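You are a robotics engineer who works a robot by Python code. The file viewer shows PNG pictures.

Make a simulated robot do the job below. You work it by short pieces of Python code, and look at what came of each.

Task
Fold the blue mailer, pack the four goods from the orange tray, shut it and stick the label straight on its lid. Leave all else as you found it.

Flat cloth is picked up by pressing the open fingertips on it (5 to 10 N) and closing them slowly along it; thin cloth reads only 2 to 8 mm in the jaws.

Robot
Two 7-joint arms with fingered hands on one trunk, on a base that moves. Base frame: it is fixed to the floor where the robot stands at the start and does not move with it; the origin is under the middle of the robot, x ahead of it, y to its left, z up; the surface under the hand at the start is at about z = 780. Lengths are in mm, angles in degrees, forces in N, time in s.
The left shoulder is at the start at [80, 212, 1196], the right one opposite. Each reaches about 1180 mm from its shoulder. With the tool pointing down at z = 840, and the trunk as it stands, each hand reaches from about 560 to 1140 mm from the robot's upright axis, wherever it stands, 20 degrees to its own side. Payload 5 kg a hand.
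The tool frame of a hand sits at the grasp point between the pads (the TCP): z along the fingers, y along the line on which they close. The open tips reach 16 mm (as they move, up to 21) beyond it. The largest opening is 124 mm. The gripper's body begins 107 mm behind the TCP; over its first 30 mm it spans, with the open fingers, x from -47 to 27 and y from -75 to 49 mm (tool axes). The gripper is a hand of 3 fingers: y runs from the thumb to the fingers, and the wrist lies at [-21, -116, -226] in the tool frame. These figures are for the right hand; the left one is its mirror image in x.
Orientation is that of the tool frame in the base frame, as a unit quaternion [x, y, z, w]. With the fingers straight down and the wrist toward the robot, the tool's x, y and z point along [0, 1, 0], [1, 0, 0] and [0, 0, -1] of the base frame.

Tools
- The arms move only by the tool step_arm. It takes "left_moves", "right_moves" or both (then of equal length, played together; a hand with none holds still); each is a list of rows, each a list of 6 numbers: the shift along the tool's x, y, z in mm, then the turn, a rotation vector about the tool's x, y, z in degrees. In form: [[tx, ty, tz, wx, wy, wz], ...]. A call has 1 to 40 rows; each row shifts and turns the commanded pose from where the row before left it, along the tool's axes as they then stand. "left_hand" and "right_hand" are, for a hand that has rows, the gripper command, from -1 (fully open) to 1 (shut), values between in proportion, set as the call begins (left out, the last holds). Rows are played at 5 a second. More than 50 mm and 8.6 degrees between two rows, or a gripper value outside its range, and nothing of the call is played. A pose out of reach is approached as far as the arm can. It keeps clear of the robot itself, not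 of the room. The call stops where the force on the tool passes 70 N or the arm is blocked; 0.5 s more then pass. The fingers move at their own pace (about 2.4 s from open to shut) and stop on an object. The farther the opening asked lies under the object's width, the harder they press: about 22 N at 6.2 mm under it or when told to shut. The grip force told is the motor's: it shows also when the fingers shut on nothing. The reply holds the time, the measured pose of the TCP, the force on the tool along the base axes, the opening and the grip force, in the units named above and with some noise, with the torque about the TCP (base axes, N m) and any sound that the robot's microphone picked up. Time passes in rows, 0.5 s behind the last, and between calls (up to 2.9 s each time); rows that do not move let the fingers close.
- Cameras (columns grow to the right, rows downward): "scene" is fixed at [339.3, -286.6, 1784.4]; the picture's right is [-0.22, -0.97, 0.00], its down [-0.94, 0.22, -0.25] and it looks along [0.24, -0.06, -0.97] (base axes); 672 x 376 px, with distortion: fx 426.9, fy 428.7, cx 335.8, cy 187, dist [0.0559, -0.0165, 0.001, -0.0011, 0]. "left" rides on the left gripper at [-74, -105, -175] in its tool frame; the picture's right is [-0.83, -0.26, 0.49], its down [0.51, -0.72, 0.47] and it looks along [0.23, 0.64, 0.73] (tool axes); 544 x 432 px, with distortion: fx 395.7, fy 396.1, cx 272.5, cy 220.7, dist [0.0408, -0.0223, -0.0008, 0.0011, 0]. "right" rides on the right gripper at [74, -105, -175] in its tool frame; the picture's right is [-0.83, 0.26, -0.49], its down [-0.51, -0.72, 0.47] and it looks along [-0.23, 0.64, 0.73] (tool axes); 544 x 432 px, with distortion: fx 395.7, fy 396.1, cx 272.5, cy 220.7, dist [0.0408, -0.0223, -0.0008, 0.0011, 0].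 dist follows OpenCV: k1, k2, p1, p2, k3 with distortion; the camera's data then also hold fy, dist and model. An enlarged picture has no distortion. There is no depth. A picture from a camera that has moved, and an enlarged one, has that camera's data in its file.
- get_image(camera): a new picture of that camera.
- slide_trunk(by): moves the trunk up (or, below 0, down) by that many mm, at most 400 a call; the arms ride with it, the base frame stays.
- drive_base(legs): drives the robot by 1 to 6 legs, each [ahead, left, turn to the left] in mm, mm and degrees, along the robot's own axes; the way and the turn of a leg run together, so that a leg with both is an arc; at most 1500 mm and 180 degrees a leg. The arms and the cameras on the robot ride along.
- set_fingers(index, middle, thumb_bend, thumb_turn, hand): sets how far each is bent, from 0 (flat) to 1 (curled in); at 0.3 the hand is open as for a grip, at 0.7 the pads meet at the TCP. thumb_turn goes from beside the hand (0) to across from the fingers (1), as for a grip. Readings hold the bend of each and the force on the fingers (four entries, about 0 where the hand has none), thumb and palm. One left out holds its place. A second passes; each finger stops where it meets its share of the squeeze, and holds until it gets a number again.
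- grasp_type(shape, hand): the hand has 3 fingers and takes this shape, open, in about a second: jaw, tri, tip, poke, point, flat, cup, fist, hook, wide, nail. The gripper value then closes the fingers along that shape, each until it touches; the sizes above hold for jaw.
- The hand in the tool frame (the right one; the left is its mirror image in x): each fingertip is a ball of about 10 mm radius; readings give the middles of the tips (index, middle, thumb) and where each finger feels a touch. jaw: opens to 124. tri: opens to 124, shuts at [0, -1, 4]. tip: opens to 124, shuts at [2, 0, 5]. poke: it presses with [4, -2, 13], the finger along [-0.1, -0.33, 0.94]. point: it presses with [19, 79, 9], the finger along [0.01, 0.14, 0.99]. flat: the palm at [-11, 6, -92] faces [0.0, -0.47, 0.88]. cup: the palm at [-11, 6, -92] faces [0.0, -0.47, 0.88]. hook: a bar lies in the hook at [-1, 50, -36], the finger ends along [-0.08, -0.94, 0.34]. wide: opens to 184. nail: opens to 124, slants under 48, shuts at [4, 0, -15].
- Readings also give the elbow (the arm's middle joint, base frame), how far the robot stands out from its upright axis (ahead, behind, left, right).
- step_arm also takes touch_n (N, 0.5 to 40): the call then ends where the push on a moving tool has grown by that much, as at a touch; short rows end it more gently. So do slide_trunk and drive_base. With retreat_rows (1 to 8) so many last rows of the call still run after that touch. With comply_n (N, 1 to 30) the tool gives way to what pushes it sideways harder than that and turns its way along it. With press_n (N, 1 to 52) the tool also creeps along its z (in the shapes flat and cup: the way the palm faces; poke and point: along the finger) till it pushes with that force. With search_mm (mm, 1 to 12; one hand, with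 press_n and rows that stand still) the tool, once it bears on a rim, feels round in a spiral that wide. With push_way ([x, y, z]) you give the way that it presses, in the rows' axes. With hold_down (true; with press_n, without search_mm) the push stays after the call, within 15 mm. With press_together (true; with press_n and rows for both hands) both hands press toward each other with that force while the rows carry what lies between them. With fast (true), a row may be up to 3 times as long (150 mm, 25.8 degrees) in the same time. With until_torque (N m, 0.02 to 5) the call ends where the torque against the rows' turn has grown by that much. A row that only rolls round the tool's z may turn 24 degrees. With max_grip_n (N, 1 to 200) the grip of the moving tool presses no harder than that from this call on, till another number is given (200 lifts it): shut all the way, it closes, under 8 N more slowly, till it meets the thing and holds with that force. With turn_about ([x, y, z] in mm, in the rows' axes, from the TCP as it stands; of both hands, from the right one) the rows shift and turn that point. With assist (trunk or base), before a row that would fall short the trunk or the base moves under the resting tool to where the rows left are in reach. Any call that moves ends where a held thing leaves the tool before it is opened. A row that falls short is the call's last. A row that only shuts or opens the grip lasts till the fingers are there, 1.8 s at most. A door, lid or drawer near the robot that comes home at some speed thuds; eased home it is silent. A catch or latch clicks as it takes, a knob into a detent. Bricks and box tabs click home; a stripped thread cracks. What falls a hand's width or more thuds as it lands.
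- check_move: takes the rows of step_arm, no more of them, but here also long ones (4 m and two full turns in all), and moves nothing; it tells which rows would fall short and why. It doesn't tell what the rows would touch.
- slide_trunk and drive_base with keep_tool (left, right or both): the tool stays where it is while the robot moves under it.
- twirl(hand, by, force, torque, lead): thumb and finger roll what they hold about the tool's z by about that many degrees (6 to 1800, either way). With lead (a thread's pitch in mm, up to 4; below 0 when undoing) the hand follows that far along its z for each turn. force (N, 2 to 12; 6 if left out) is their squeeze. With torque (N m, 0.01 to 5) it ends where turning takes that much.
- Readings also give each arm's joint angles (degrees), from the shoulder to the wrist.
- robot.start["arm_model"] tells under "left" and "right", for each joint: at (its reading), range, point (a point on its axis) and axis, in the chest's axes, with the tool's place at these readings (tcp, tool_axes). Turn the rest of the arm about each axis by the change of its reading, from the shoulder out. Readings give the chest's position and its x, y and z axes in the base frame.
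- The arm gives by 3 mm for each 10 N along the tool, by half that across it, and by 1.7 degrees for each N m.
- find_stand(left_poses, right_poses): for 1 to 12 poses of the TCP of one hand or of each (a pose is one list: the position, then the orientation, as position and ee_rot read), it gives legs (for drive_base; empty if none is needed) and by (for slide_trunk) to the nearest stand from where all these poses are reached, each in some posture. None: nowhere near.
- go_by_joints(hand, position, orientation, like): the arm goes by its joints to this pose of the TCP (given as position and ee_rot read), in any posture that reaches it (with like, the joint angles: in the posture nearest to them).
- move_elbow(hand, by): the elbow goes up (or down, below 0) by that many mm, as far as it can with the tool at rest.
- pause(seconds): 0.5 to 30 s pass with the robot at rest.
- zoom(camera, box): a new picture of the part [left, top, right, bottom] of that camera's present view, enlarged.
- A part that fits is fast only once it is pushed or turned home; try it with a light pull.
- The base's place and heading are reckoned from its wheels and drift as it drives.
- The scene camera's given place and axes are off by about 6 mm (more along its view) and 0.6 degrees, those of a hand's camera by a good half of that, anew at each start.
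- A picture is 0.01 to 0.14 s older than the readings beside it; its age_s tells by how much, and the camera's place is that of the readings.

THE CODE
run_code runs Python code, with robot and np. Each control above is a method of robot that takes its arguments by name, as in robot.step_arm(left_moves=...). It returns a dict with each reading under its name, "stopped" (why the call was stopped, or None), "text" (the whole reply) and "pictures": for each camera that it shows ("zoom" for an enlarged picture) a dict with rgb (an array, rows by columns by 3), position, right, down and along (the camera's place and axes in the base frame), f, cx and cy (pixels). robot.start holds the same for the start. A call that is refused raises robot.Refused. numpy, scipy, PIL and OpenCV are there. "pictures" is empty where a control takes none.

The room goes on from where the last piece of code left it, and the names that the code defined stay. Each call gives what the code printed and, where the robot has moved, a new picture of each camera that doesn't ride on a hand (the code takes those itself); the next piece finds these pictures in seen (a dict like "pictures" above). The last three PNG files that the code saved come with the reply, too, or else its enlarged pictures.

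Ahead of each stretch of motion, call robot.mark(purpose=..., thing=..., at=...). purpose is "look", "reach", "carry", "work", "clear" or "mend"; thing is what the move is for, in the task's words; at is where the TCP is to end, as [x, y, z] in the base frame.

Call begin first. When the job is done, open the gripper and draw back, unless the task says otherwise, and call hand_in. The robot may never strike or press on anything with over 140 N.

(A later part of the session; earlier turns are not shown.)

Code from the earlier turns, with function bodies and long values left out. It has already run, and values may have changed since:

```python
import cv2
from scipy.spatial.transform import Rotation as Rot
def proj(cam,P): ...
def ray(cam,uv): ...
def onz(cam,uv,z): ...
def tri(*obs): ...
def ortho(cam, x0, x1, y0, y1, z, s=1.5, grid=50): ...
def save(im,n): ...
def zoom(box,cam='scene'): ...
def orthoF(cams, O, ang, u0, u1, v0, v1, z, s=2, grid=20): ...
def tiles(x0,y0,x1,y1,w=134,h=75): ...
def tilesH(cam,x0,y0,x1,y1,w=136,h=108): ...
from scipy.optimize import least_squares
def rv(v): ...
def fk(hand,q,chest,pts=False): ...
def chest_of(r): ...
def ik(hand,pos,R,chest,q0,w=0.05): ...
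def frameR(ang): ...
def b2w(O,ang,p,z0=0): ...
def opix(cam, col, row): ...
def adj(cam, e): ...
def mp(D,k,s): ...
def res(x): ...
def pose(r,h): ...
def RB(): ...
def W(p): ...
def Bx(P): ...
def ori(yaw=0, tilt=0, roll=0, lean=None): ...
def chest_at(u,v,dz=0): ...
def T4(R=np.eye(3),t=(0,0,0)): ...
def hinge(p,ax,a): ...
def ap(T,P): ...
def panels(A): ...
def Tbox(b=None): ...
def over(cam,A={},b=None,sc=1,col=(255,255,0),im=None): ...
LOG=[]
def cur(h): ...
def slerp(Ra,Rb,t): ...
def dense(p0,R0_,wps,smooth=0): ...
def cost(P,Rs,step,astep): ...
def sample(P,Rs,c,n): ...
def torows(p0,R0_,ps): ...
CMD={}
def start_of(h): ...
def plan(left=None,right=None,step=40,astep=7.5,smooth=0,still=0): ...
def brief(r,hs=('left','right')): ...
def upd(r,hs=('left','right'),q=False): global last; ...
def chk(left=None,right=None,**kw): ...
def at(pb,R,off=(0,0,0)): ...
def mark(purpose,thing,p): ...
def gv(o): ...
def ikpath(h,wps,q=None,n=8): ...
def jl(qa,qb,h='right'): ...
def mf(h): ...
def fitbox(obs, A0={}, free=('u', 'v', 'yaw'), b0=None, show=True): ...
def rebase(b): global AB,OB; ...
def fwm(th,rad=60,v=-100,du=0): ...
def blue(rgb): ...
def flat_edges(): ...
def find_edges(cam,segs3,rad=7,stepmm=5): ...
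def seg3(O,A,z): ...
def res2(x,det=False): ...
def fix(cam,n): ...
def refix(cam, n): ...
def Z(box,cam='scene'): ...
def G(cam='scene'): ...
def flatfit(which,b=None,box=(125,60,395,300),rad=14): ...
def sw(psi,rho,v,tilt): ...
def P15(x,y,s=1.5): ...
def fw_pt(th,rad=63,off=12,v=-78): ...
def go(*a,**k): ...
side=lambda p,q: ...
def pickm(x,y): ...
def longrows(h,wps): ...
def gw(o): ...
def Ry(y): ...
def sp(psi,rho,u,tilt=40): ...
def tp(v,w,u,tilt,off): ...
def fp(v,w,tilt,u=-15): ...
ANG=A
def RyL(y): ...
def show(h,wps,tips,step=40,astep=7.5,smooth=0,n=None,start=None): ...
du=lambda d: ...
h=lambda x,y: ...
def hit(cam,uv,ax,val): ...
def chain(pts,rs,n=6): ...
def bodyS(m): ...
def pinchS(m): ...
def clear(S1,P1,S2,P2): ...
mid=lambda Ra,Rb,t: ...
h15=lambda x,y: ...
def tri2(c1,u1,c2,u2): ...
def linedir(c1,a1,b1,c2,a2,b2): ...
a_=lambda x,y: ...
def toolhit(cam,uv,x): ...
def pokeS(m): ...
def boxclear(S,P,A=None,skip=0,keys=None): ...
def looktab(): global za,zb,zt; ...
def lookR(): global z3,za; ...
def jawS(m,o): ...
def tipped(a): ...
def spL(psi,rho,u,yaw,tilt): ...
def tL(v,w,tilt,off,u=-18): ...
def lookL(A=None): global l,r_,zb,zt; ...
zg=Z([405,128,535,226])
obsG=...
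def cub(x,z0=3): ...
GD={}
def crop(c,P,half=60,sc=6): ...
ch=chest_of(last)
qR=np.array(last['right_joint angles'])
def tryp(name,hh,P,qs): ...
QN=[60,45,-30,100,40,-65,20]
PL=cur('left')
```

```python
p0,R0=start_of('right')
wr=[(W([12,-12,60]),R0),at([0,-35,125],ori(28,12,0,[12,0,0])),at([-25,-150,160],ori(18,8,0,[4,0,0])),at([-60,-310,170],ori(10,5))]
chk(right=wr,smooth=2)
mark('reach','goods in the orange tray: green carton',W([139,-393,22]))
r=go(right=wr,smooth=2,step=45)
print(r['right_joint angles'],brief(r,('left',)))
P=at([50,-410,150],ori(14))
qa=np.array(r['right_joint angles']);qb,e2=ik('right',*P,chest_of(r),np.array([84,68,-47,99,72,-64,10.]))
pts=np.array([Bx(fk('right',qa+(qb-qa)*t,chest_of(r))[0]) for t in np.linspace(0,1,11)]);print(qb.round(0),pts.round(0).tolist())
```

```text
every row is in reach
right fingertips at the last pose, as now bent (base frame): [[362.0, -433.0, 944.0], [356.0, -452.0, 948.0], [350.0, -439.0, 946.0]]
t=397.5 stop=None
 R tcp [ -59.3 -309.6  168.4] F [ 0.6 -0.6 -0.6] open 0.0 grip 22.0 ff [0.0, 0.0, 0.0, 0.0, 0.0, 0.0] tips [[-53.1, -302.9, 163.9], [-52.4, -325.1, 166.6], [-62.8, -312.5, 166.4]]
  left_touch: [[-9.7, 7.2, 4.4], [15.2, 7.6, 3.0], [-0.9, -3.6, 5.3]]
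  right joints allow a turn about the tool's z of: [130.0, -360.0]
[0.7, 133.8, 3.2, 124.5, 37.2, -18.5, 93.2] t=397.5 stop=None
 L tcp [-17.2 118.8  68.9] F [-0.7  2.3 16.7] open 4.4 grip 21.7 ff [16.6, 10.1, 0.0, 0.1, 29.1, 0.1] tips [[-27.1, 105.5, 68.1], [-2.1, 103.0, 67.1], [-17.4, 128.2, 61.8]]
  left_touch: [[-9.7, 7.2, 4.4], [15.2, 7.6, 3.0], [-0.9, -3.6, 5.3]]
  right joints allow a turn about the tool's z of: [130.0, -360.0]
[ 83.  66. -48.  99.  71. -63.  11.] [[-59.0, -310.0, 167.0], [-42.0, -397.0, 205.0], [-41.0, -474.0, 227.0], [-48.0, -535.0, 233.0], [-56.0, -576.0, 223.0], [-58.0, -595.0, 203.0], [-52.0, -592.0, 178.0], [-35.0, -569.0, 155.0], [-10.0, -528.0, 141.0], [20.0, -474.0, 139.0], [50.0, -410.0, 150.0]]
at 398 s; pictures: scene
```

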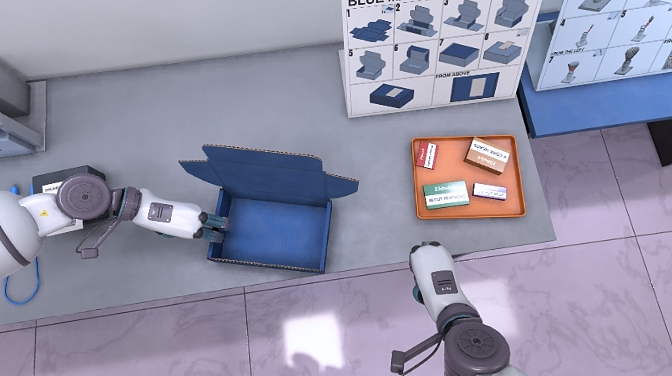

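```python
rA=G('right')
def gbj(hh,P,like):
    q=Rot.from_matrix(P[1]).as_quat()
    r=robot.go_by_joints(hand=hh,position=[float(x) for x in P[0]],orientation=[float(x) for x in q],like=[float(x) for x in like])
    CMD.pop(hh,None);return upd(r,(hh,))
try:
    r=gbj('right',at([60,-420,140],ori(14)),[83,66,-48,99,71,-63,11]);print(r['right_joint angles'])
except robot.Refused as e: print('refused',e)
rB=G('right')
def up(c,sc=1.5): return cv2.resize(c['rgb'],None,fx=sc,fy=sc,interpolation=cv2.INTER_CUBIC)
save(up(rA),'ra.png');save(up(rB),'rb.png')
```

```text
t=402.8 stop=None
 R tcp [  60.5 -420.2  139.5] F [-0.4  0.4 -0.6] open 0.0 grip 22.1 ff [0.0, 0.1, 0.0, 0.0, 0.0, 0.0] tips [[65.9, -413.3, 134.5], [68.4, -435.2, 137.6], [57.1, -423.4, 137.9]]
  left_touch: [[-10.1, 7.3, 4.3], [15.4, 6.9, 4.2], [-1.8, -3.4, 4.0]]
[81.4, 64.9, -45.2, 96.1, 70.1, -63.4, 8.6]
at 403 s; pictures: scene, ra.png, rb.png
```

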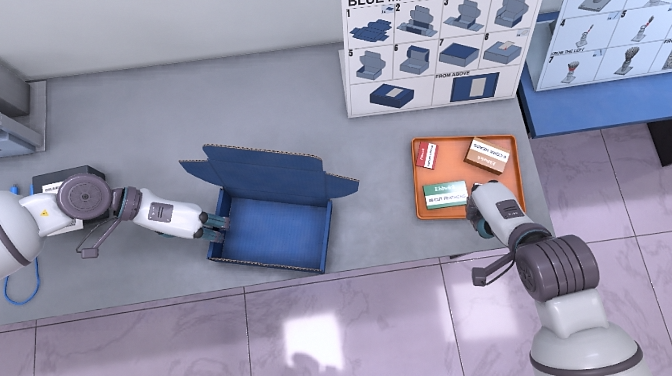

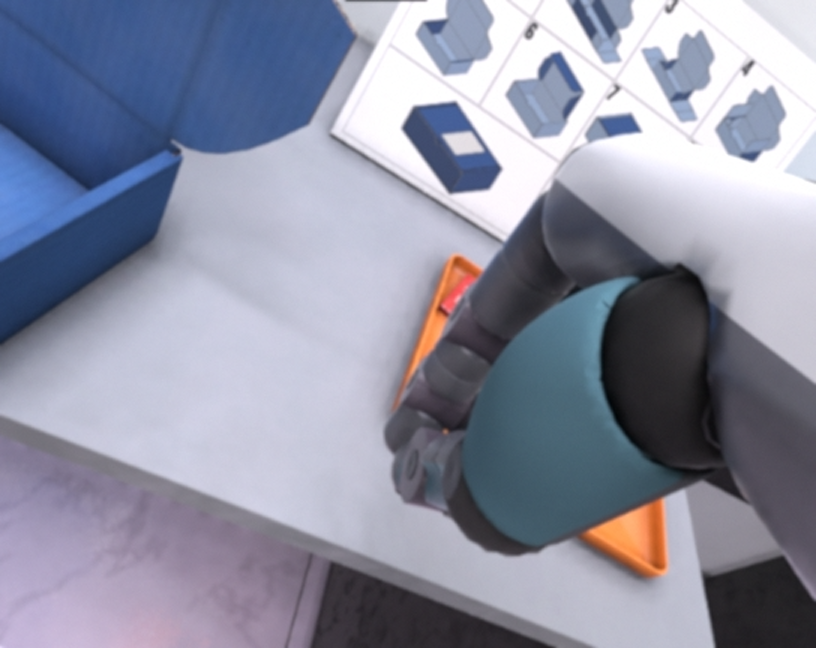

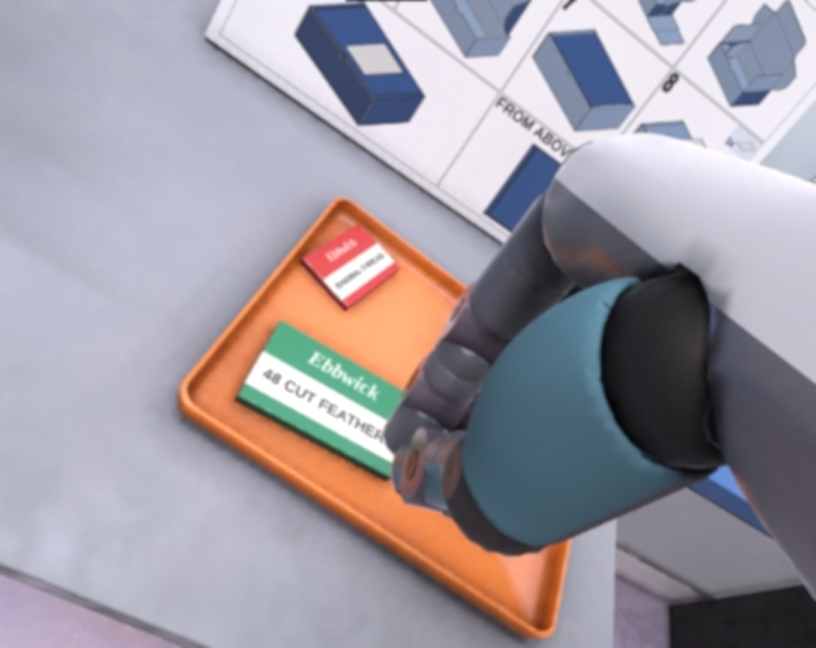

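```python
zB=Z([110,120,290,330],'right');save(up(zB,2),'zb.png');print(zB['rgb'].shape)
def ovg(c,sc=2,keys=None,z0=3):
    im=up(c,sc)
    for k,x in GD.items():
        if keys and k not in keys: continue
        t,b=cub(x,z0)
        for Q,col in((t,(0,0,255)),(b,(255,255,0))):
            uv=((proj(c,np.array(Q))+.5)*sc-.5)*16
            cv2.polylines(im,[uv.astype(np.int32)],True,col,1,cv2.LINE_AA,4)
    return im
save(ovg(zB),'zb2.png')
```

```text
(435, 544, 3)
at 403 s; pictures: zb.png, zb2.png
```

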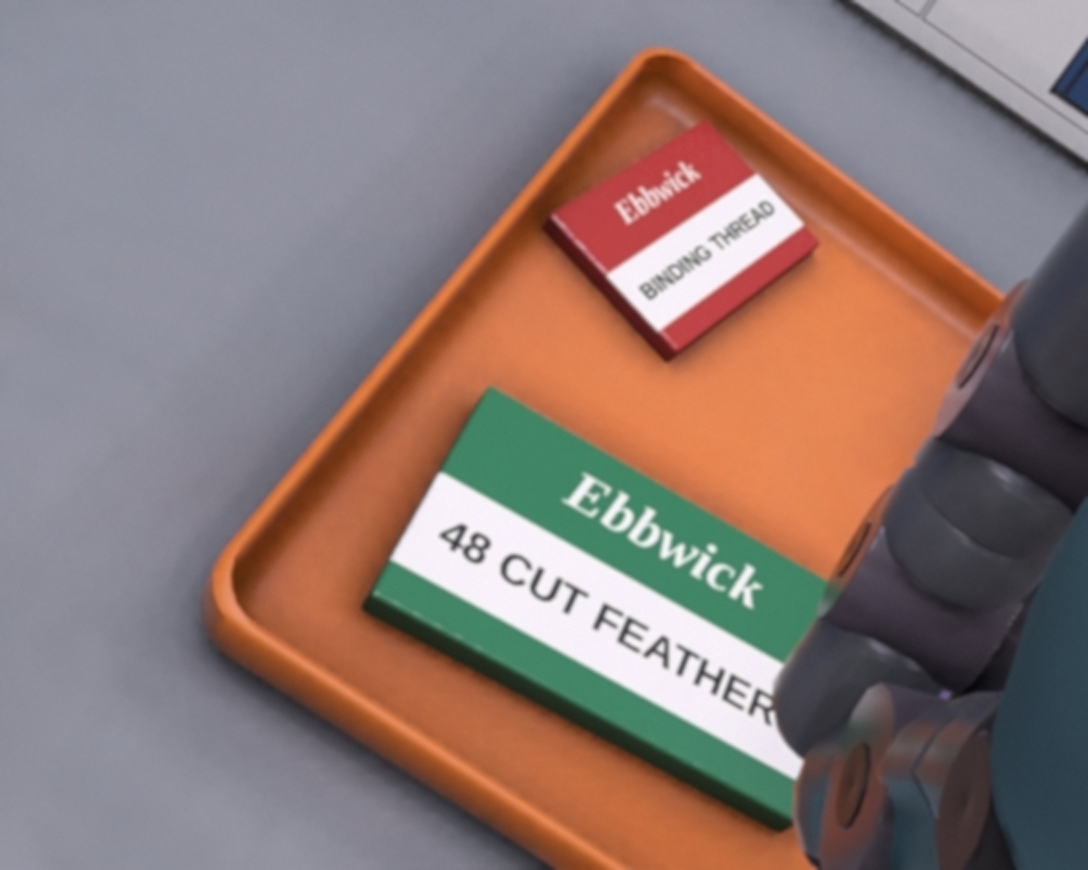

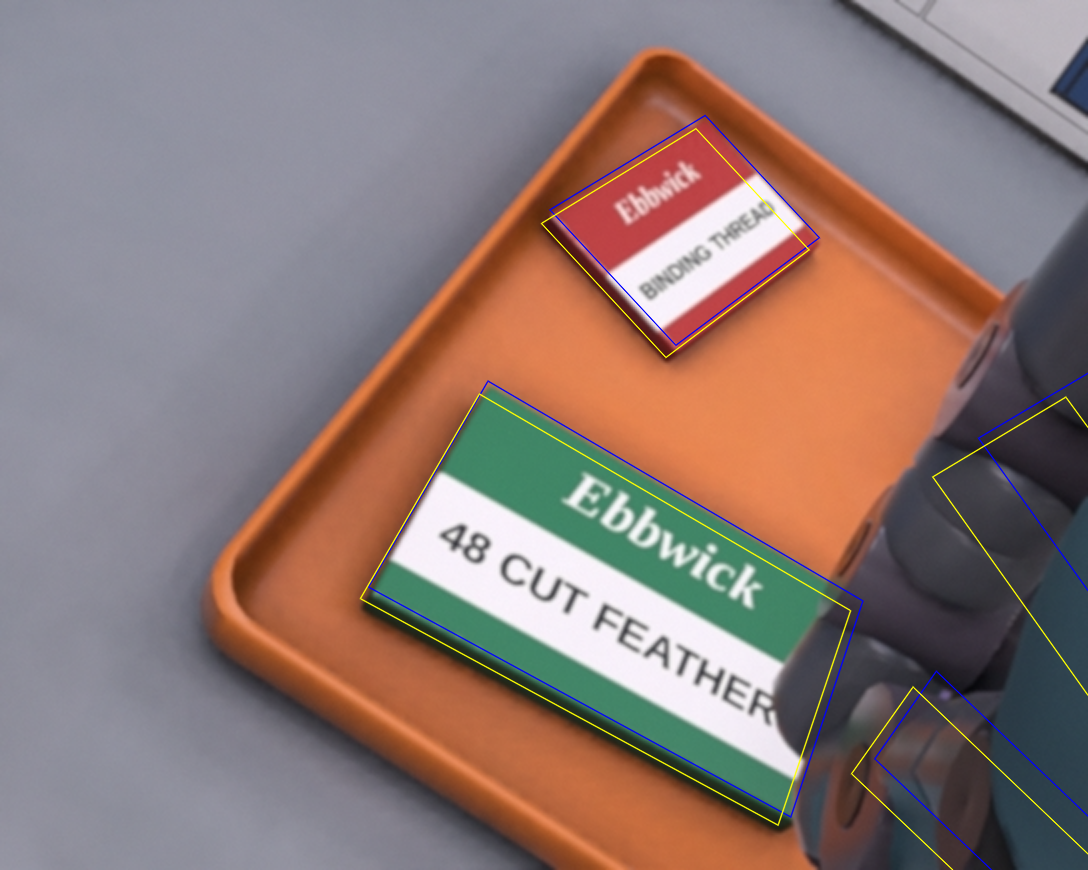

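```python
obsH={'green':dict(top={0:(490,387),3:(371,592),2:(795,819)},bot={3:(363,607),2:(781,831)}),
'red':dict(top={0:(819,243),1:(675,349),2:(551,214),3:(707,120)},bot={1:(669,362),2:(543,228)})}
def fj(x):
    r=[];z0=x[12];off=W([x[13],x[14],0])-W([0,0,0])
    for j,k in enumerate(('green','red')):
        t,b=cub(x[6*j:6*j+6],z0)
        r+=[(proj(zB,t[i])-h(*p))*.45 for i,p in obsH[k]['top'].items()]+[(proj(zB,b[i])-h(*p))*.45 for i,p in obsH[k]['bot'].items()]
        r+=[(proj(zg,t[i]+off)-h(*p))*.6 for i,p in enumerate(obsG[k]['top'])]
    return np.r_[np.concatenate(r),(z0-3)*.3]
s_=least_squares(fj,np.r_[GD['green'],GD['red'],3,0,0]);print(s_.x.round(1),np.abs(s_.fun).max().round(2))
GD0=dict(GD);GD['green']=s_.x[:6];GD['red']=s_.x[6:12];offS=s_.x[13:15]
for k,H in(('brown',23.5),('purple',12)):
    GD[k]=GD0[k].copy();GD[k][:2]-=offS;GD[k][5]=H
for wz in(12,16,20):
    print(wz,'hand near rim inner top',[hit(zB,h(*p),2,wz)[:2].tolist() for p in((260,622),(440,745),(600,855))],'scene',[(hit(zg,h(*p),2,wz)[:2]-offS).round(1).tolist() for p in((320,689),(500,683),(800,673))])
    print('   left rim inner top',[hit(zB,h(*p),2,wz)[:2].tolist() for p in((245,552),(430,315),(620,98))],'scene',[(hit(zg,h(*p),2,wz)[:2]-offS).round(1).tolist() for p in((275,640),(256,400),(236,120))])
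    print('   far rim inner top',[hit(zB,h(*p),2,wz)[:2].tolist() for p in((700,78),(850,195),(985,298))],'scene',[(hit(zg,h(*p),2,wz)[:2]-offS).round(1).tolist() for p in((300,83),(500,78),(900,69))])
for k in GD: print(k,[Bx(p)[:2].round(0).tolist() for p in cub(GD[k])[0]])
```

```text
[ 138.3 -394.1   13.9   99.7   57.5    6.7  232.2 -344.5  -97.1   61.7   44.5    5.6    3.1    0.9    1.3] 0.61
12 hand near rim inner top [[77.6, -342.1], [82.4, -382.7], [86.8, -420.1]] scene [[77.5, -344.6], [85.4, -398.4], [98.5, -488.2]]
   left rim inner top [[86.2, -330.4], [156.3, -318.8], [246.4, -308.0]] scene [[91.0, -330.1], [165.7, -319.4], [256.6, -307.0]]
   far rim inner top [[272.4, -317.3], [278.2, -367.6], [284.2, -414.0]] scene [[271.3, -326.3], [279.9, -389.0], [296.9, -514.5]]
16 hand near rim inner top [[75.8, -342.5], [80.6, -382.6], [84.9, -419.6]] scene [[76.7, -343.9], [84.5, -397.5], [97.6, -486.9]]
   left rim inner top [[84.3, -331.1], [153.4, -319.6], [242.3, -309.0]] scene [[90.1, -329.5], [164.6, -318.8], [255.1, -306.5]]
   far rim inner top [[268.0, -318.1], [273.7, -367.8], [279.6, -413.5]] scene [[269.7, -325.6], [278.3, -388.1], [295.2, -513.1]]
20 hand near rim inner top [[74.0, -343.0], [78.7, -382.5], [82.9, -419.0]] scene [[75.8, -343.2], [83.7, -396.6], [96.7, -485.6]]
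   left rim inner top [[82.4, -331.7], [150.5, -320.4], [238.2, -309.9]] scene [[89.3, -328.8], [163.4, -318.2], [253.5, -305.9]]
   far rim inner top [[263.6, -318.9], [269.2, -367.9], [275.0, -413.0]] scene [[268.1, -325.0], [276.6, -387.2], [293.5, -511.7]]
brown [[286.0, -451.0], [259.0, -536.0], [202.0, -519.0], [229.0, -434.0]]
green [[154.0, -339.0], [178.0, -436.0], [122.0, -449.0], [98.0, -353.0]]
purple [[174.0, -459.0], [170.0, -533.0], [141.0, -532.0], [144.0, -457.0]]
red [[260.0, -370.0], [199.0, -363.0], [204.0, -319.0], [266.0, -326.0]]
at 403 s; pictures: none, as the robot has not moved
```

```python
def gp(k,w,dx=0,dy=0,dyaw=0,tilt=0):
    x=GD[k];R=ori(x[2]+dyaw);p=W([x[0],x[1],w])+R@np.array([dx,dy,0.]);return (p,ori(x[2]+dyaw,tilt))
wr=[gp('green',85,-8,-6),gp('green',36,-8,1)]
chk(right=wr,smooth=2)
r=go(right=wr,smooth=2,step=22,still=1,right_hand=0.18,max_grip_n=10)
rC=G('right');save(ovg(rC,2,['green']),'rc.png')
print(r['right_fingertips'])
```

```text
every row is in reach
right fingertips at the last pose, as now bent (base frame): [[521.0, -585.0, 812.0], [516.0, -605.0, 815.0], [510.0, -592.0, 815.0]]
t=404.7 stop=None
 R tcp [ 141.2 -400.5   36. ] F [0.7 0.9 0.3] open 73.8 grip 0.0 ff [0.0, 0.0, 0.0, 0.0, 0.0, 0.1] tips [[184.4, -381.7, 30.7], [190.3, -403.4, 30.2], [93.5, -412.7, 32.8]]
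  left_touch: [[-9.7, 6.9, 4.2], [14.5, 7.3, 4.4], [-1.0, -3.8, 5.1]]
  right joints allow a turn about the tool's z of: [180.0, -90.0]
[[7.7, 46.5, 5.4], [-14.8, 46.9, 5.9], [-0.2, -49.2, 3.2]]
at 405 s; pictures: scene, rc.png
```

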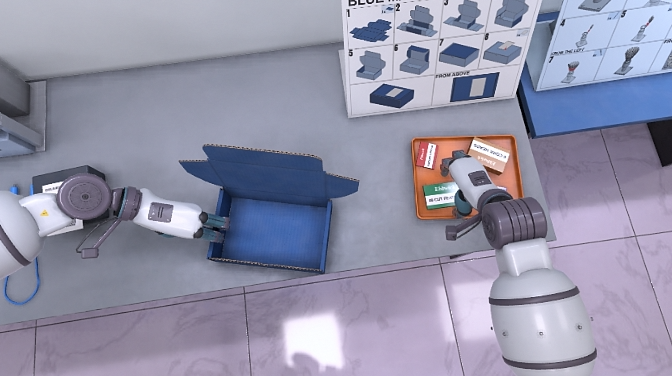

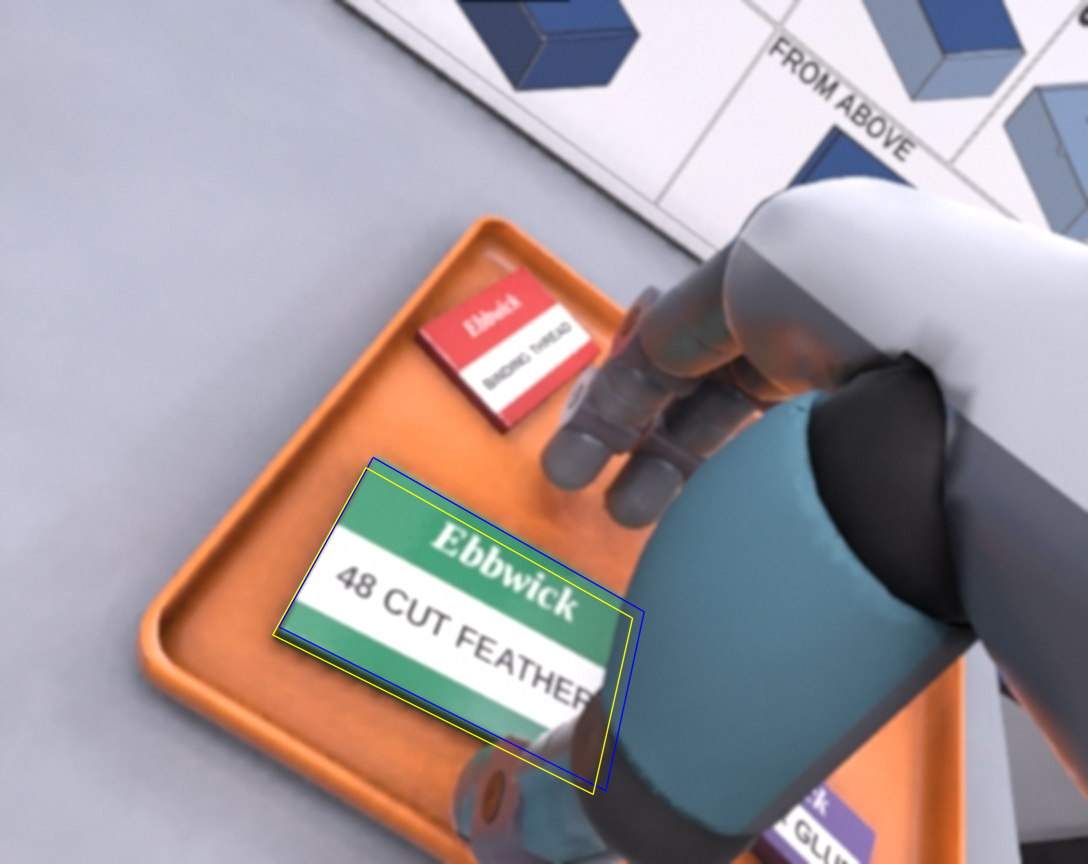

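```python
wr=[gp('green',30,-8,2.5,0,1.5),gp('green',14,-8,2.5,0,1.5)]
r=go(right=wr,step=3,right_hand=0.26,touch_n=2.5)
rC=G('right');save(ovg(rC,2,['green']),'rc.png')
print(r['right_fingertips'])
```

```text
t=406.8 stop=stopped in row 8 (right hand): the force on the tool changed by as much as was asked; the commanded pose now lies on the row's line, as far along as the tool got
 R tcp [ 142.3 -399.6   19.7] F [-0.6  0.4  1.2] open 67.8 grip 0.1 ff [0.0, 0.0, 0.0, 0.0, 1.2, 0.0] tips [[182.5, -381.1, 15.5], [188.3, -403.5, 16.1], [98.4, -410.4, 15.1]]
  left_touch: [[-9.8, 7.0, 3.6], [14.7, 6.9, 3.7], [-1.7, -3.9, 5.4]]
  right_touch: [None, None, [4.9, -49.6, 15.5]]
  right joints allow a turn about the tool's z of: [180.0, -90.0]
  stopped in row 8 (right hand): the force on the tool changed by as much as was asked; the commanded pose now lies on the row's line, as far along as the tool got
[[8.1, 43.4, 5.3], [-15.0, 43.6, 4.6], [0.2, -45.3, 3.6]]
at 407 s; pictures: scene, rc.png
```

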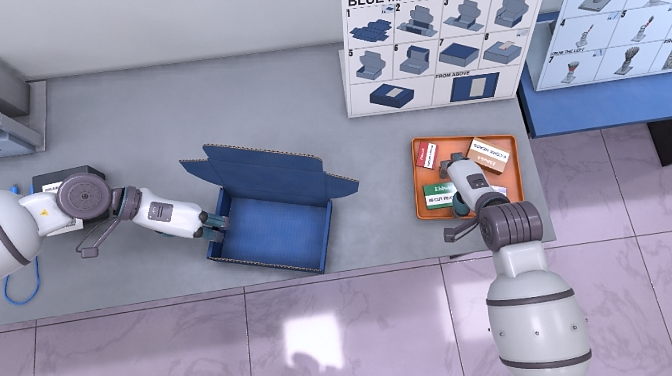

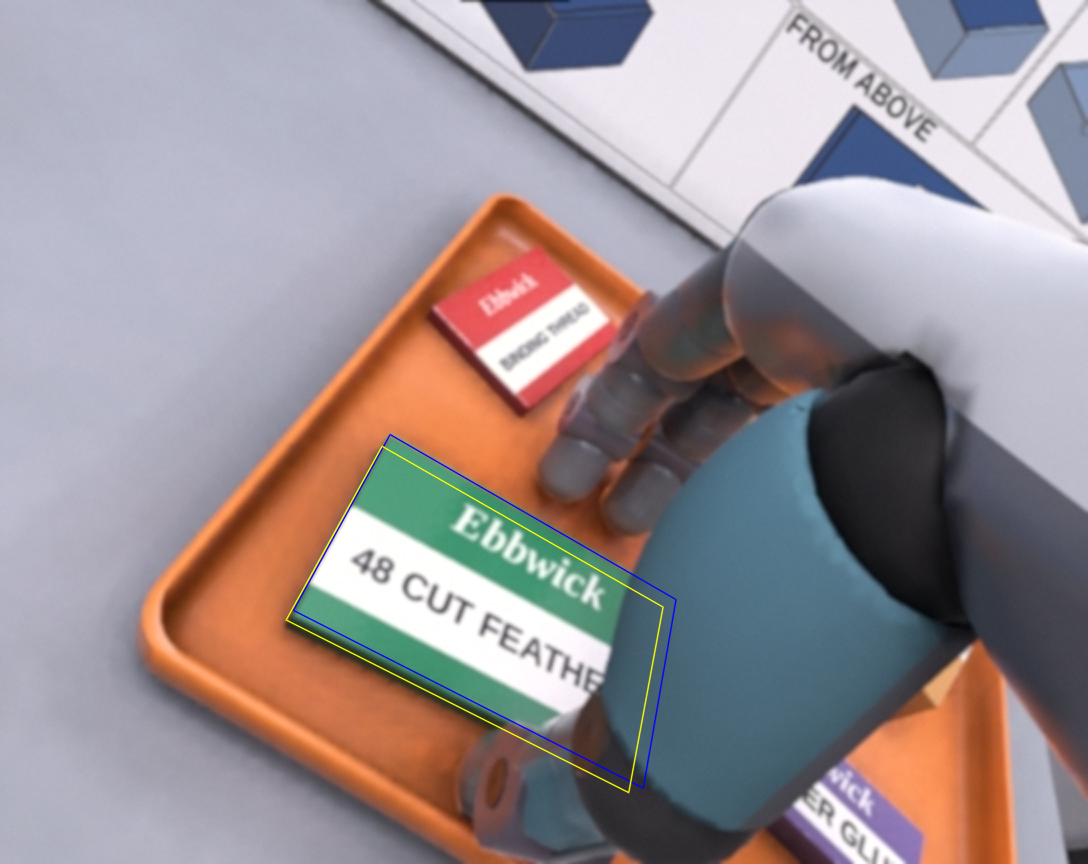

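```python
r=robot.step_arm(right_moves=[[0]*6]*3,right_hand=1.0,max_grip_n=8,press_n=2.5);CMD.pop('right',None);upd(r,('right',))
rC=G('right');save(ovg(rC,2,['green']),'rc.png')
print(r['right_fingertips'])
```

```text
t=408.4 stop=None
 R tcp [ 142.1 -400.    20.1] F [0.3 0.1 2.1] open 51.4 grip 5.0 ff [3.0, 1.9, 0.0, 0.1, 5.4, 0.0] tips [[173.1, -383.8, 15.9], [178.2, -406.4, 16.4], [105.2, -409.4, 16.4]]
  left_mean force: [0.14, 0.11, 3.06]
  left_touch: [[-9.9, 7.2, 4.1], [14.7, 7.5, 3.7], [-0.4, -3.6, 5.0]]
  right_mean force: [-0.49, 0.3, 2.7]
  right_touch: [[8.2, 26.9, 9.0], [-15.1, 26.4, 8.7], [0.8, -32.8, 8.9]]
  right joints allow a turn about the tool's z of: [180.0, -90.0]
[[8.1, 33.9, 5.1], [-15.1, 33.4, 4.5], [-0.2, -38.1, 2.8]]
at 408 s; pictures: scene, rc.png
```

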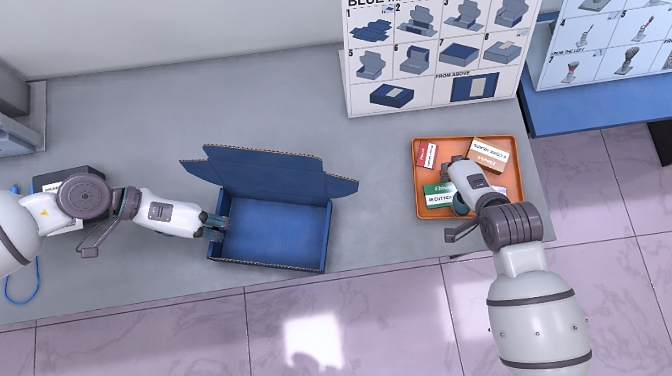

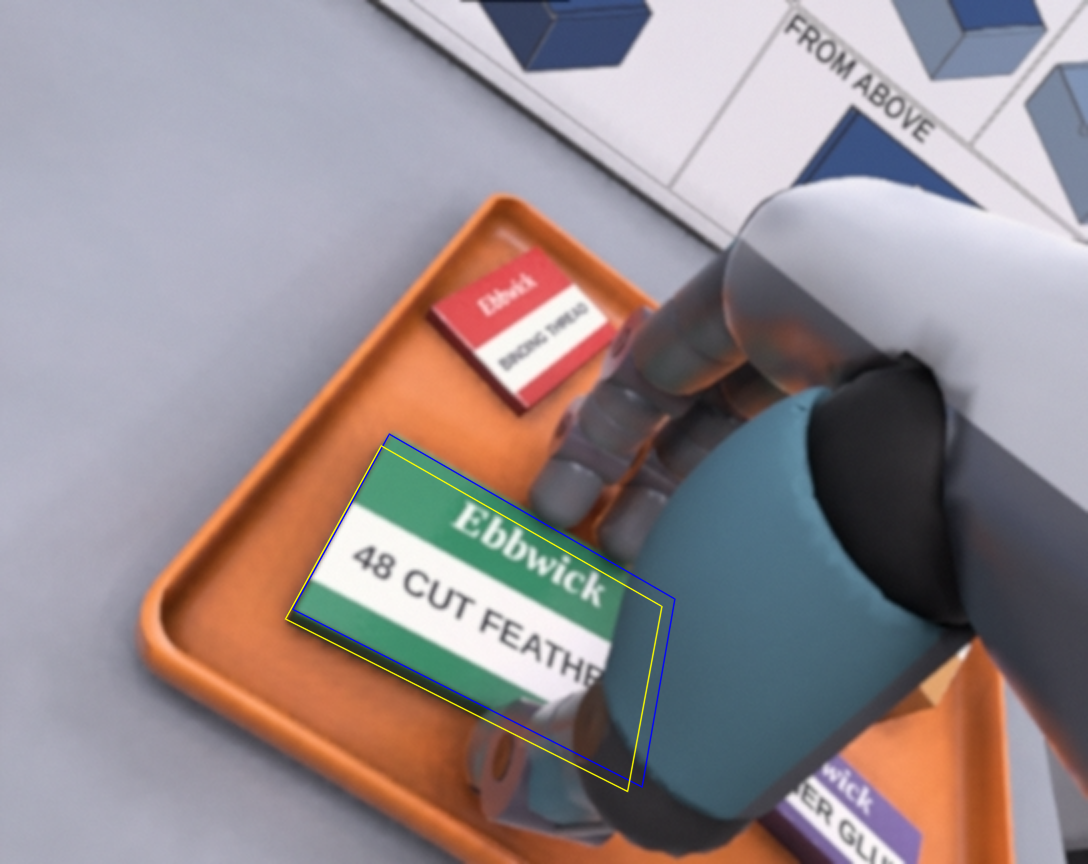

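```python
CMD.pop('left',None)
p0,R0=cur('right')
mark('carry','green carton into the blue mailer',W([22,20,20]))
r=go(right=[(p0+[0,0,21],R0)],step=5,still=0)
rC=G('right');save(ovg(rC,2,['green']),'rc.png')
print(r['right_fingertips'])
```

```text
!! right off by [ 1.7 -1.7 -1.1], 0.2 deg
t=410.2 stop=None
 R tcp [ 143.7 -401.7   40. ] F [ 0.2 -0.7 -0.3] open 43.2 grip 7.9 ff [3.7, 4.0, 0.0, 0.0, 6.8, 0.0] tips [[169.9, -386.7, 35.7], [178.9, -409.6, 35.8], [109.7, -410.7, 34.9]]
  left_touch: [[-9.7, 6.8, 4.1], [15.1, 7.4, 3.5], [-1.4, -3.8, 4.9]]
  right_touch: [[13.0, 30.0, 16.4], [-19.8, 29.6, 16.3], [-0.1, -26.9, 7.8]]
  right joints allow a turn about the tool's z of: [180.0, -100.0]
[[8.2, 28.9, 5.2], [-16.2, 32.1, 5.0], [-0.5, -35.3, 4.2]]
at 410 s; pictures: scene, rc.png
```

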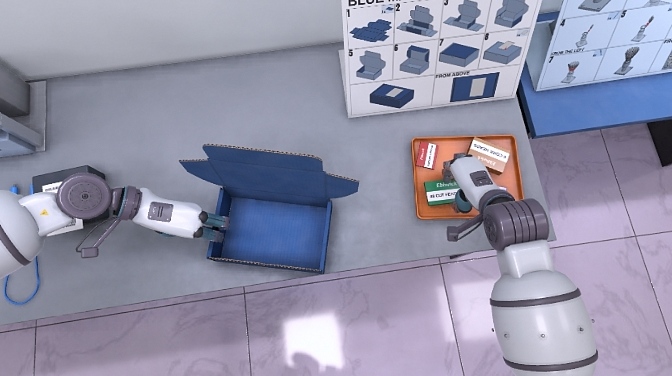

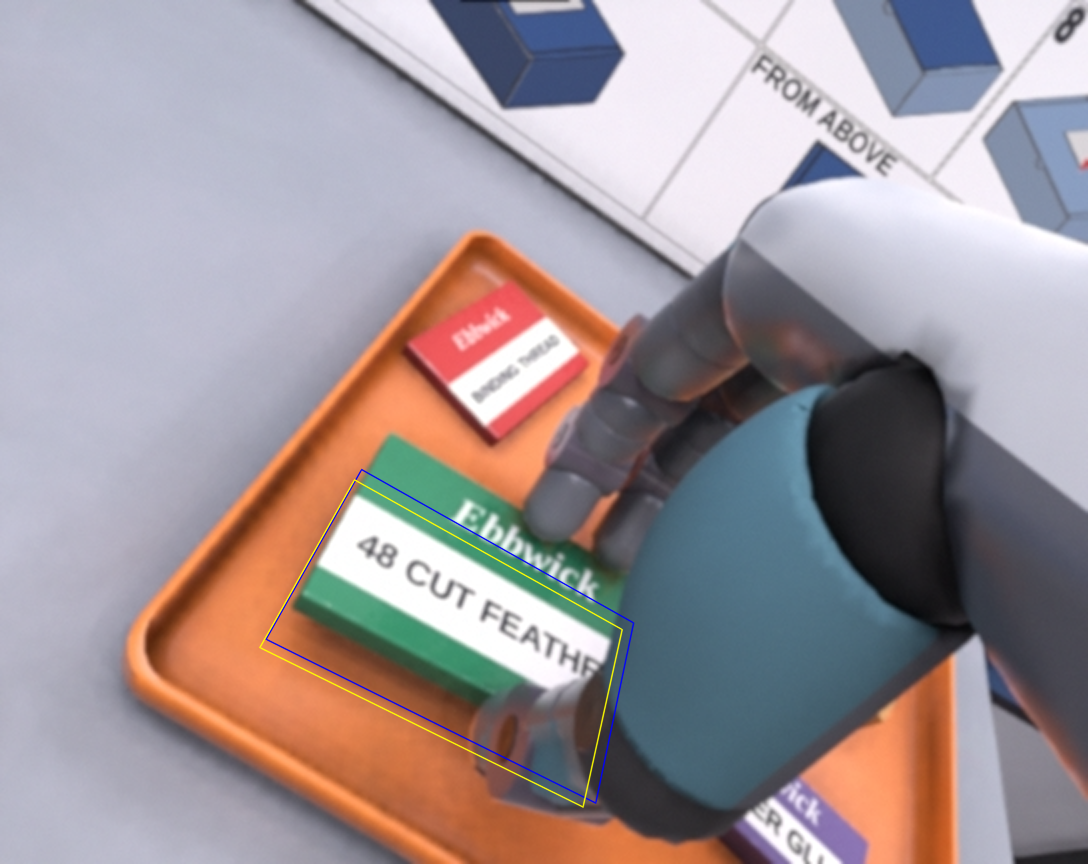

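```python
PL=cur('left')
def pathclear(hh,wps,S,keys,other=None,n=12,smooth=2):
    P,Rs=dense(*start_of(hh),wps,smooth);c=cost(P,Rs,40,7.5)
    for p,R in sample(P,Rs,c,n):
        print(Bx(p).round(0),(clear(S,(p,R),*other)[0] if other else ''),{k:v for k,v in list(boxclear(S,(p,R),keys=keys).items())[:3]})
def withgood(S,L,Wd,x0,z0): return np.vstack([S,[[x0+a*L/2,b*Wd/2,z0,2] for a in(-1,0,1) for b in(-1,1)]])
Sg=withgood(jawS(1,46),100,58,8,20)
KB=['F','B','Lid','bR','aR','bL','aL','WR','Flap']
wr=[at([132,-395,100],ori(22,3)),at([40,-270,140],ori(50,6)),at([5,-100,140],ori(80,9)),at([14,8,125],ori(90,9.5)),at([18,26,60],ori(90,9.5)),at([18,28,34],ori(90,9.5))]
pathclear('right',wr,Sg,KB,(pinchS(-1),PL),16);chk(right=wr,smooth=2)
```

```text
[ 136. -397.   78.] 437.6 {'WR': (179, 83), 'B': (217, 83), 'aR': (218, 83)}
[ 123. -383.  104.] 418.0 {'WR': (151, 83), 'B': (199, 83), 'aR': (199, 83)}
[ 102. -354.  113.] 381.4 {'WR': (117, 83), 'aR': (165, 83), 'B': (167, 83)}
[  81. -325.  122.] 346.8 {'WR': (90, 83), 'aR': (137, 83), 'B': (140, 83)}
[  59. -296.  132.] 314.6 {'WR': (64, 11), 'aR': (113, 83), 'bR': (119, 83)}
[  39. -266.  140.] 284.6 {'WR': (44, 11), 'aR': (91, 83), 'bR': (97, 83)}
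[  32. -230.  140.] 250.8 {'WR': (21, 29), 'aR': (64, 83), 'bR': (69, 83)}
[  24. -193.  140.] 218.3 {'WR': (18, 79), 'Lid': (47, 29), 'aR': (47, 83)}
[  17. -157.  140.] 186.0 {'WR': (20, 79), 'Lid': (34, 79), 'aR': (44, 81)}
[   9. -120.  140.] 149.2 {'Lid': (30, 79), 'WR': (32, 79), 'aR': (37, 82)}
[  6. -84. 138.] 112.8 {'aR': (33, 78), 'bR': (33, 78), 'Lid': (34, 79)}
[  9. -47. 133.] 76.3 {'Lid': (32, 79), 'F': (37, 82), 'B': (43, 78)}
[ 12. -10. 128.] 40.1 {'Lid': (30, 79), 'F': (36, 82), 'B': (36, 78)}
[ 15.  13. 107.] 13.6 {'B': (23, 78), 'Lid': (23, 78), 'F': (30, 82)}
[17. 23. 71.] 1.9 {'B': (18, 78), 'Flap': (19, 71), 'Lid': (27, 69)}
[18. 28. 34.] 8.3 {'Lid': (13, 71), 'WR': (13, 71), 'B': (14, 78)}
every row is in reach
right fingertips at the last pose, as now bent (base frame): [[543.0, -114.0, 813.0], [567.0, -119.0, 813.0], [530.0, -176.0, 803.0]]
at 410 s; pictures: scene
```

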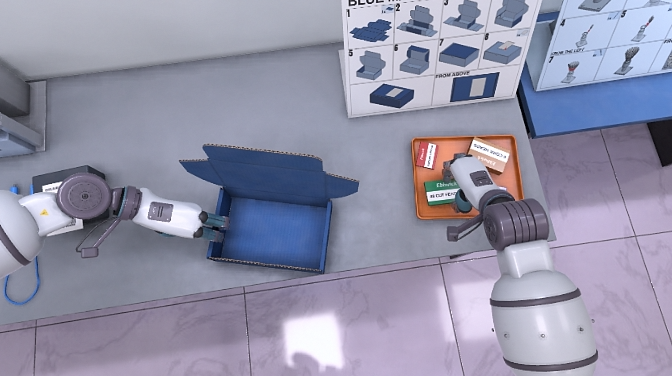

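```python
wr=[at([132,-395,100],ori(22,3)),at([36,-270,140],ori(50,6)),at([5,-100,138],ori(80,9)),at([12,-8,122],ori(90,9.5)),at([16,6,62],ori(90,9.5)),at([17,24,32],ori(90,9.5))]
P,Rs=dense(*start_of('right'),wr,2);print(min(clear(Sg,(p,R),pinchS(-1),PL)[0] for p,R in sample(P,Rs,cost(P,Rs,40,7.5),50)))
r=go(right=wr,smooth=2,step=28,astep=6)
rC=G('right');save(over(rC,ANG,sc=2),'rc.png')
print(r['right_fingertips'],r['right_joint angles'])
```

```text
12.0
  !! right off by [ 1.2 -1.  -3. ], 0.4 deg
t=415.1 stop=None
 R tcp [18.2 23.  29. ] F [ 0.6  0.1 -0.1] open 43.0 grip 8.4 ff [3.7, 3.6, 0.0, 0.1, 6.7, 0.1] tips [[10.1, 52.4, 28.5], [34.5, 55.5, 29.2], [17.2, -10.5, 19.7]]
  left_touch: [[-9.9, 6.8, 4.3], [14.9, 7.0, 3.7], [-0.9, -4.5, 4.9]]
  right_touch: [[12.4, 30.1, 16.6], [-21.1, 30.5, 16.2], [0.4, -26.4, 7.8]]
  right joints allow a turn about the tool's z of: [200.0, -140.0]
[[8.2, 28.9, 5.2], [-16.2, 32.1, 5.0], [0.9, -34.6, 3.9]] [82.4, 31.1, -55.1, 89.0, 91.8, -69.0, -50.1]
at 415 s; pictures: scene, rc.png
```

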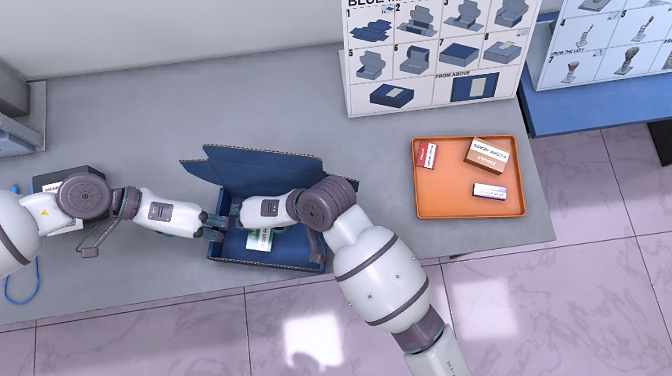

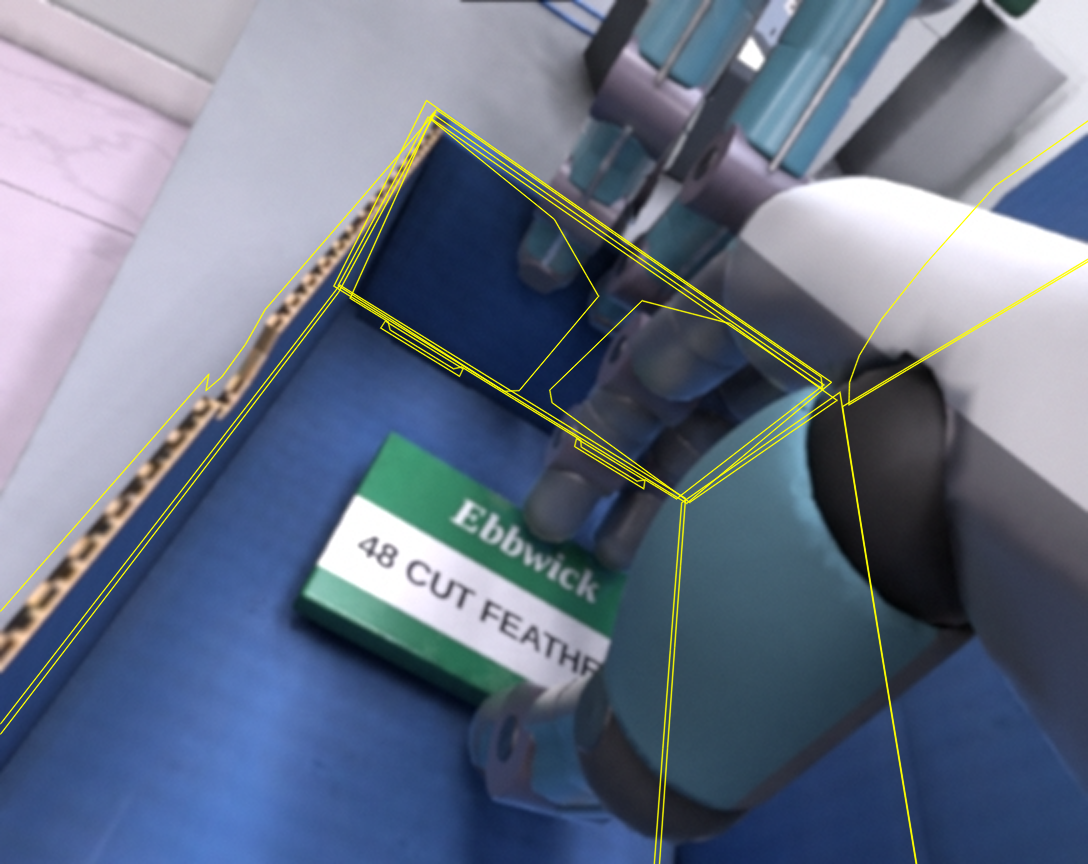

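```python
CMD.pop('right',None)
r=go(right=[at([17,26,25],ori(90,9.5)),at([17,26,19],ori(90,9.5))],step=3,touch_n=1.5)
mark('clear','green carton',W([12,-8,122]))
r=robot.step_arm(right_moves=[[0]*6]*1,right_hand=0.28);upd(r,('right',));CMD.pop('right',None)
rC=G('right');save(over(rC,ANG,sc=2),'rc.png')
print(r['right_fingertips'])
```

```text
t=416.4 stop=stopped in row 4 (right hand): the force on the tool changed by as much as was asked; the commanded pose now lies on the row's line, as far along as the tool got
 R tcp [18.3 25.4 25.4] F [0.3 0.2 0.4] open 42.7 grip 7.8 ff [3.5, 4.5, 0.1, 0.1, 7.4, 0.0] tips [[10.3, 54.8, 25.2], [34.7, 57.8, 25.9], [17.3, -8.0, 15.7]]
  left_touch: [[-9.5, 7.8, 3.9], [15.2, 7.0, 4.3], [-1.3, -4.1, 5.0]]
  right_touch: [[12.0, 29.8, 15.6], [-21.0, 29.5, 15.8], [-0.3, -27.5, 8.6]]
  right joints allow a turn about the tool's z of: [140.0, -140.0]
  stopped in row 4 (right hand): the force on the tool changed by as much as was asked; the commanded pose now lies on the row's line, as far along as the tool got
t=418.2 stop=None
 R tcp [17.4 26.2 25.2] F [0.2 0.5 3.3] open 67.9 grip 0.1 ff [0.1, 0.0, 0.0, 0.1, 3.8, 0.0] tips [[9.4, 67.4, 27.7], [33.2, 68.2, 27.0], [16.6, -21.1, 14.1]]
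  left_mean force: [0.26, -0.35, 0.1]
  left_touch: [[-10.1, 7.1, 3.9], [15.8, 6.7, 3.5], [-1.5, -4.0, 5.0]]
  right_mean force: [0.07, 0.43, 1.45]
  right_touch: [[14.6, 64.9, -45.5], None, [5.4, -54.0, 15.4]]
  right joints allow a turn about the tool's z of: [140.0, -140.0]
[[8.3, 40.9, 4.5], [-15.5, 41.8, 5.3], [0.5, -48.5, 3.1]]
at 418 s; pictures: scene, rc.png
```

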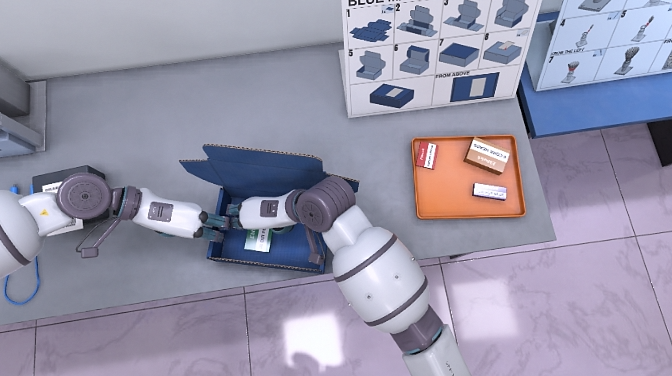

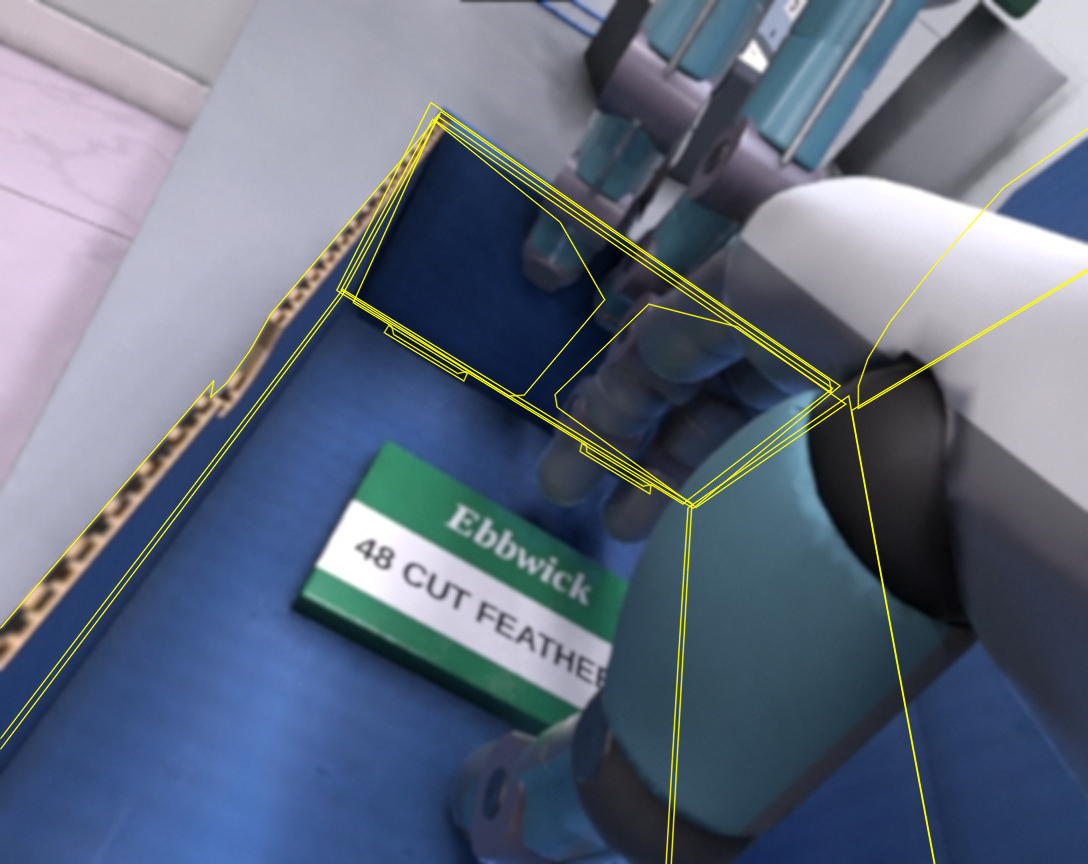

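```python
wr=[at([16,8,42],ori(90,9.5)),at([12,-8,75],ori(88,9)),at([8,-25,118],ori(84,8)),at([0,-120,128],ori(66,6)),at([25,-270,128],ori(30,3)),gp('brown',100,10,-40),gp('brown',52,-8,0,0,1.5)]
pathclear('right',wr,jawS(1,68),KB,(pinchS(-1),PL),16);chk(right=wr,smooth=2)
mark('reach','brown carton',gp('brown',30,-8)[0])
r=go(right=wr,smooth=2,step=36,astep=7)
rC=G('right');save(ovg(rC,2,['brown','purple','red']),'rc.png')
print(r['right_fingertips'],r['right_joint angles'],brief(r,('left',)))
```

```text
[14. -1. 61.] 15.8 {'Lid': (31, 68), 'Flap': (32, 69), 'WR': (32, 68)}
[  9. -19. 102.] 32.4 {'aR': (40, 40), 'bR': (40, 40), 'Lid': (47, 18)}
[  6. -54. 121.] 69.1 {'aR': (29, 36), 'bR': (29, 36), 'Lid': (48, 23)}
[  2. -98. 126.] 114.6 {'aR': (32, 36), 'bR': (34, 36), 'Lid': (45, 23)}
[   3. -138.  128.] 156.8 {'Lid': (37, 23), 'WR': (39, 23), 'aR': (41, 18)}
[   9. -174.  128.] 196.4 {'WR': (26, 23), 'Lid': (32, 29), 'aR': (41, 0)}
[  15. -210.  128.] 237.5 {'WR': (14, 29), 'Lid': (52, 11), 'aR': (59, 0)}
[  21. -245.  128.] 279.9 {'WR': (26, 11), 'Lid': (81, 11), 'aR': (90, 0)}
[  34. -280.  127.] 324.0 {'WR': (52, 11), 'Lid': (117, 11), 'aR': (125, 0)}
[  66. -313.  122.] 371.5 {'WR': (94, 11), 'Lid': (158, 11), 'aR': (163, 0)}
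[  97. -346.  117.] 385.9 {'WR': (140, 15), 'Lid': (204, 16), 'aR': (206, 0)}
[ 128. -379.  112.] 399.8 {'WR': (160, 77), 'Flap': (203, 77), 'Lid': (204, 77)}
[ 159. -412.  108.] 418.5 {'WR': (156, 77), 'Flap': (205, 77), 'Lid': (206, 77)}
[ 191. -444.  103.] 443.3 {'WR': (166, 77), 'Lid': (219, 77), 'Flap': (219, 77)}
[ 218. -472.   86.] 466.1 {'WR': (182, 77), 'Lid': (238, 77), 'Flap': (241, 77)}
[ 241. -493.   52.] 482.2 {'WR': (197, 77), 'Lid': (258, 77), 'Flap': (263, 77)}
every row is in reach
right fingertips at the last pose, as now bent (base frame): [[621.0, -726.0, 830.0], [606.0, -746.0, 830.0], [543.0, -679.0, 829.0]]
  !! right off by [2.  0.2 2.1], 0.3 deg
t=422.9 stop=None
 R tcp [ 243.4 -492.4   54.1] F [-0.4 -0.4  0.7] open 66.1 grip 0.0 ff [0.1, 0.0, 0.1, 0.0, 0.1, 0.0] tips [[287.6, -497.8, 50.3], [279.8, -519.8, 51.4], [201.1, -479.4, 48.8]]
  left_touch: [[-8.0, 7.3, 3.6], [14.9, 7.4, 4.3], [0.9, -4.0, 5.1]]
  right joints allow a turn about the tool's z of: [80.0, -60.0]
[[8.0, 43.7, 5.1], [-15.4, 42.8, 3.8], [-0.2, -44.4, 4.2]] [90.1, 43.1, -48.3, 59.9, 45.3, -60.0, 26.6] t=422.9 stop=None
 L tcp [-16.2 119.7  69.2] F [ 0.9 -0.1  0.3] open 3.0 grip 22.1 ff [14.8, 9.2, 0.0, 0.0, 23.8, 0.0] tips [[-23.7, 105.3, 68.7], [-0.1, 105.7, 67.1], [-16.0, 129.7, 62.5]]
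  left_touch: [[-8.0, 7.3, 3.6], [14.9, 7.4, 4.3], [0.9, -4.0, 5.1]]
  right joints allow a turn about the tool's z of: [80.0, -60.0]
at 423 s; pictures: scene, rc.png
```

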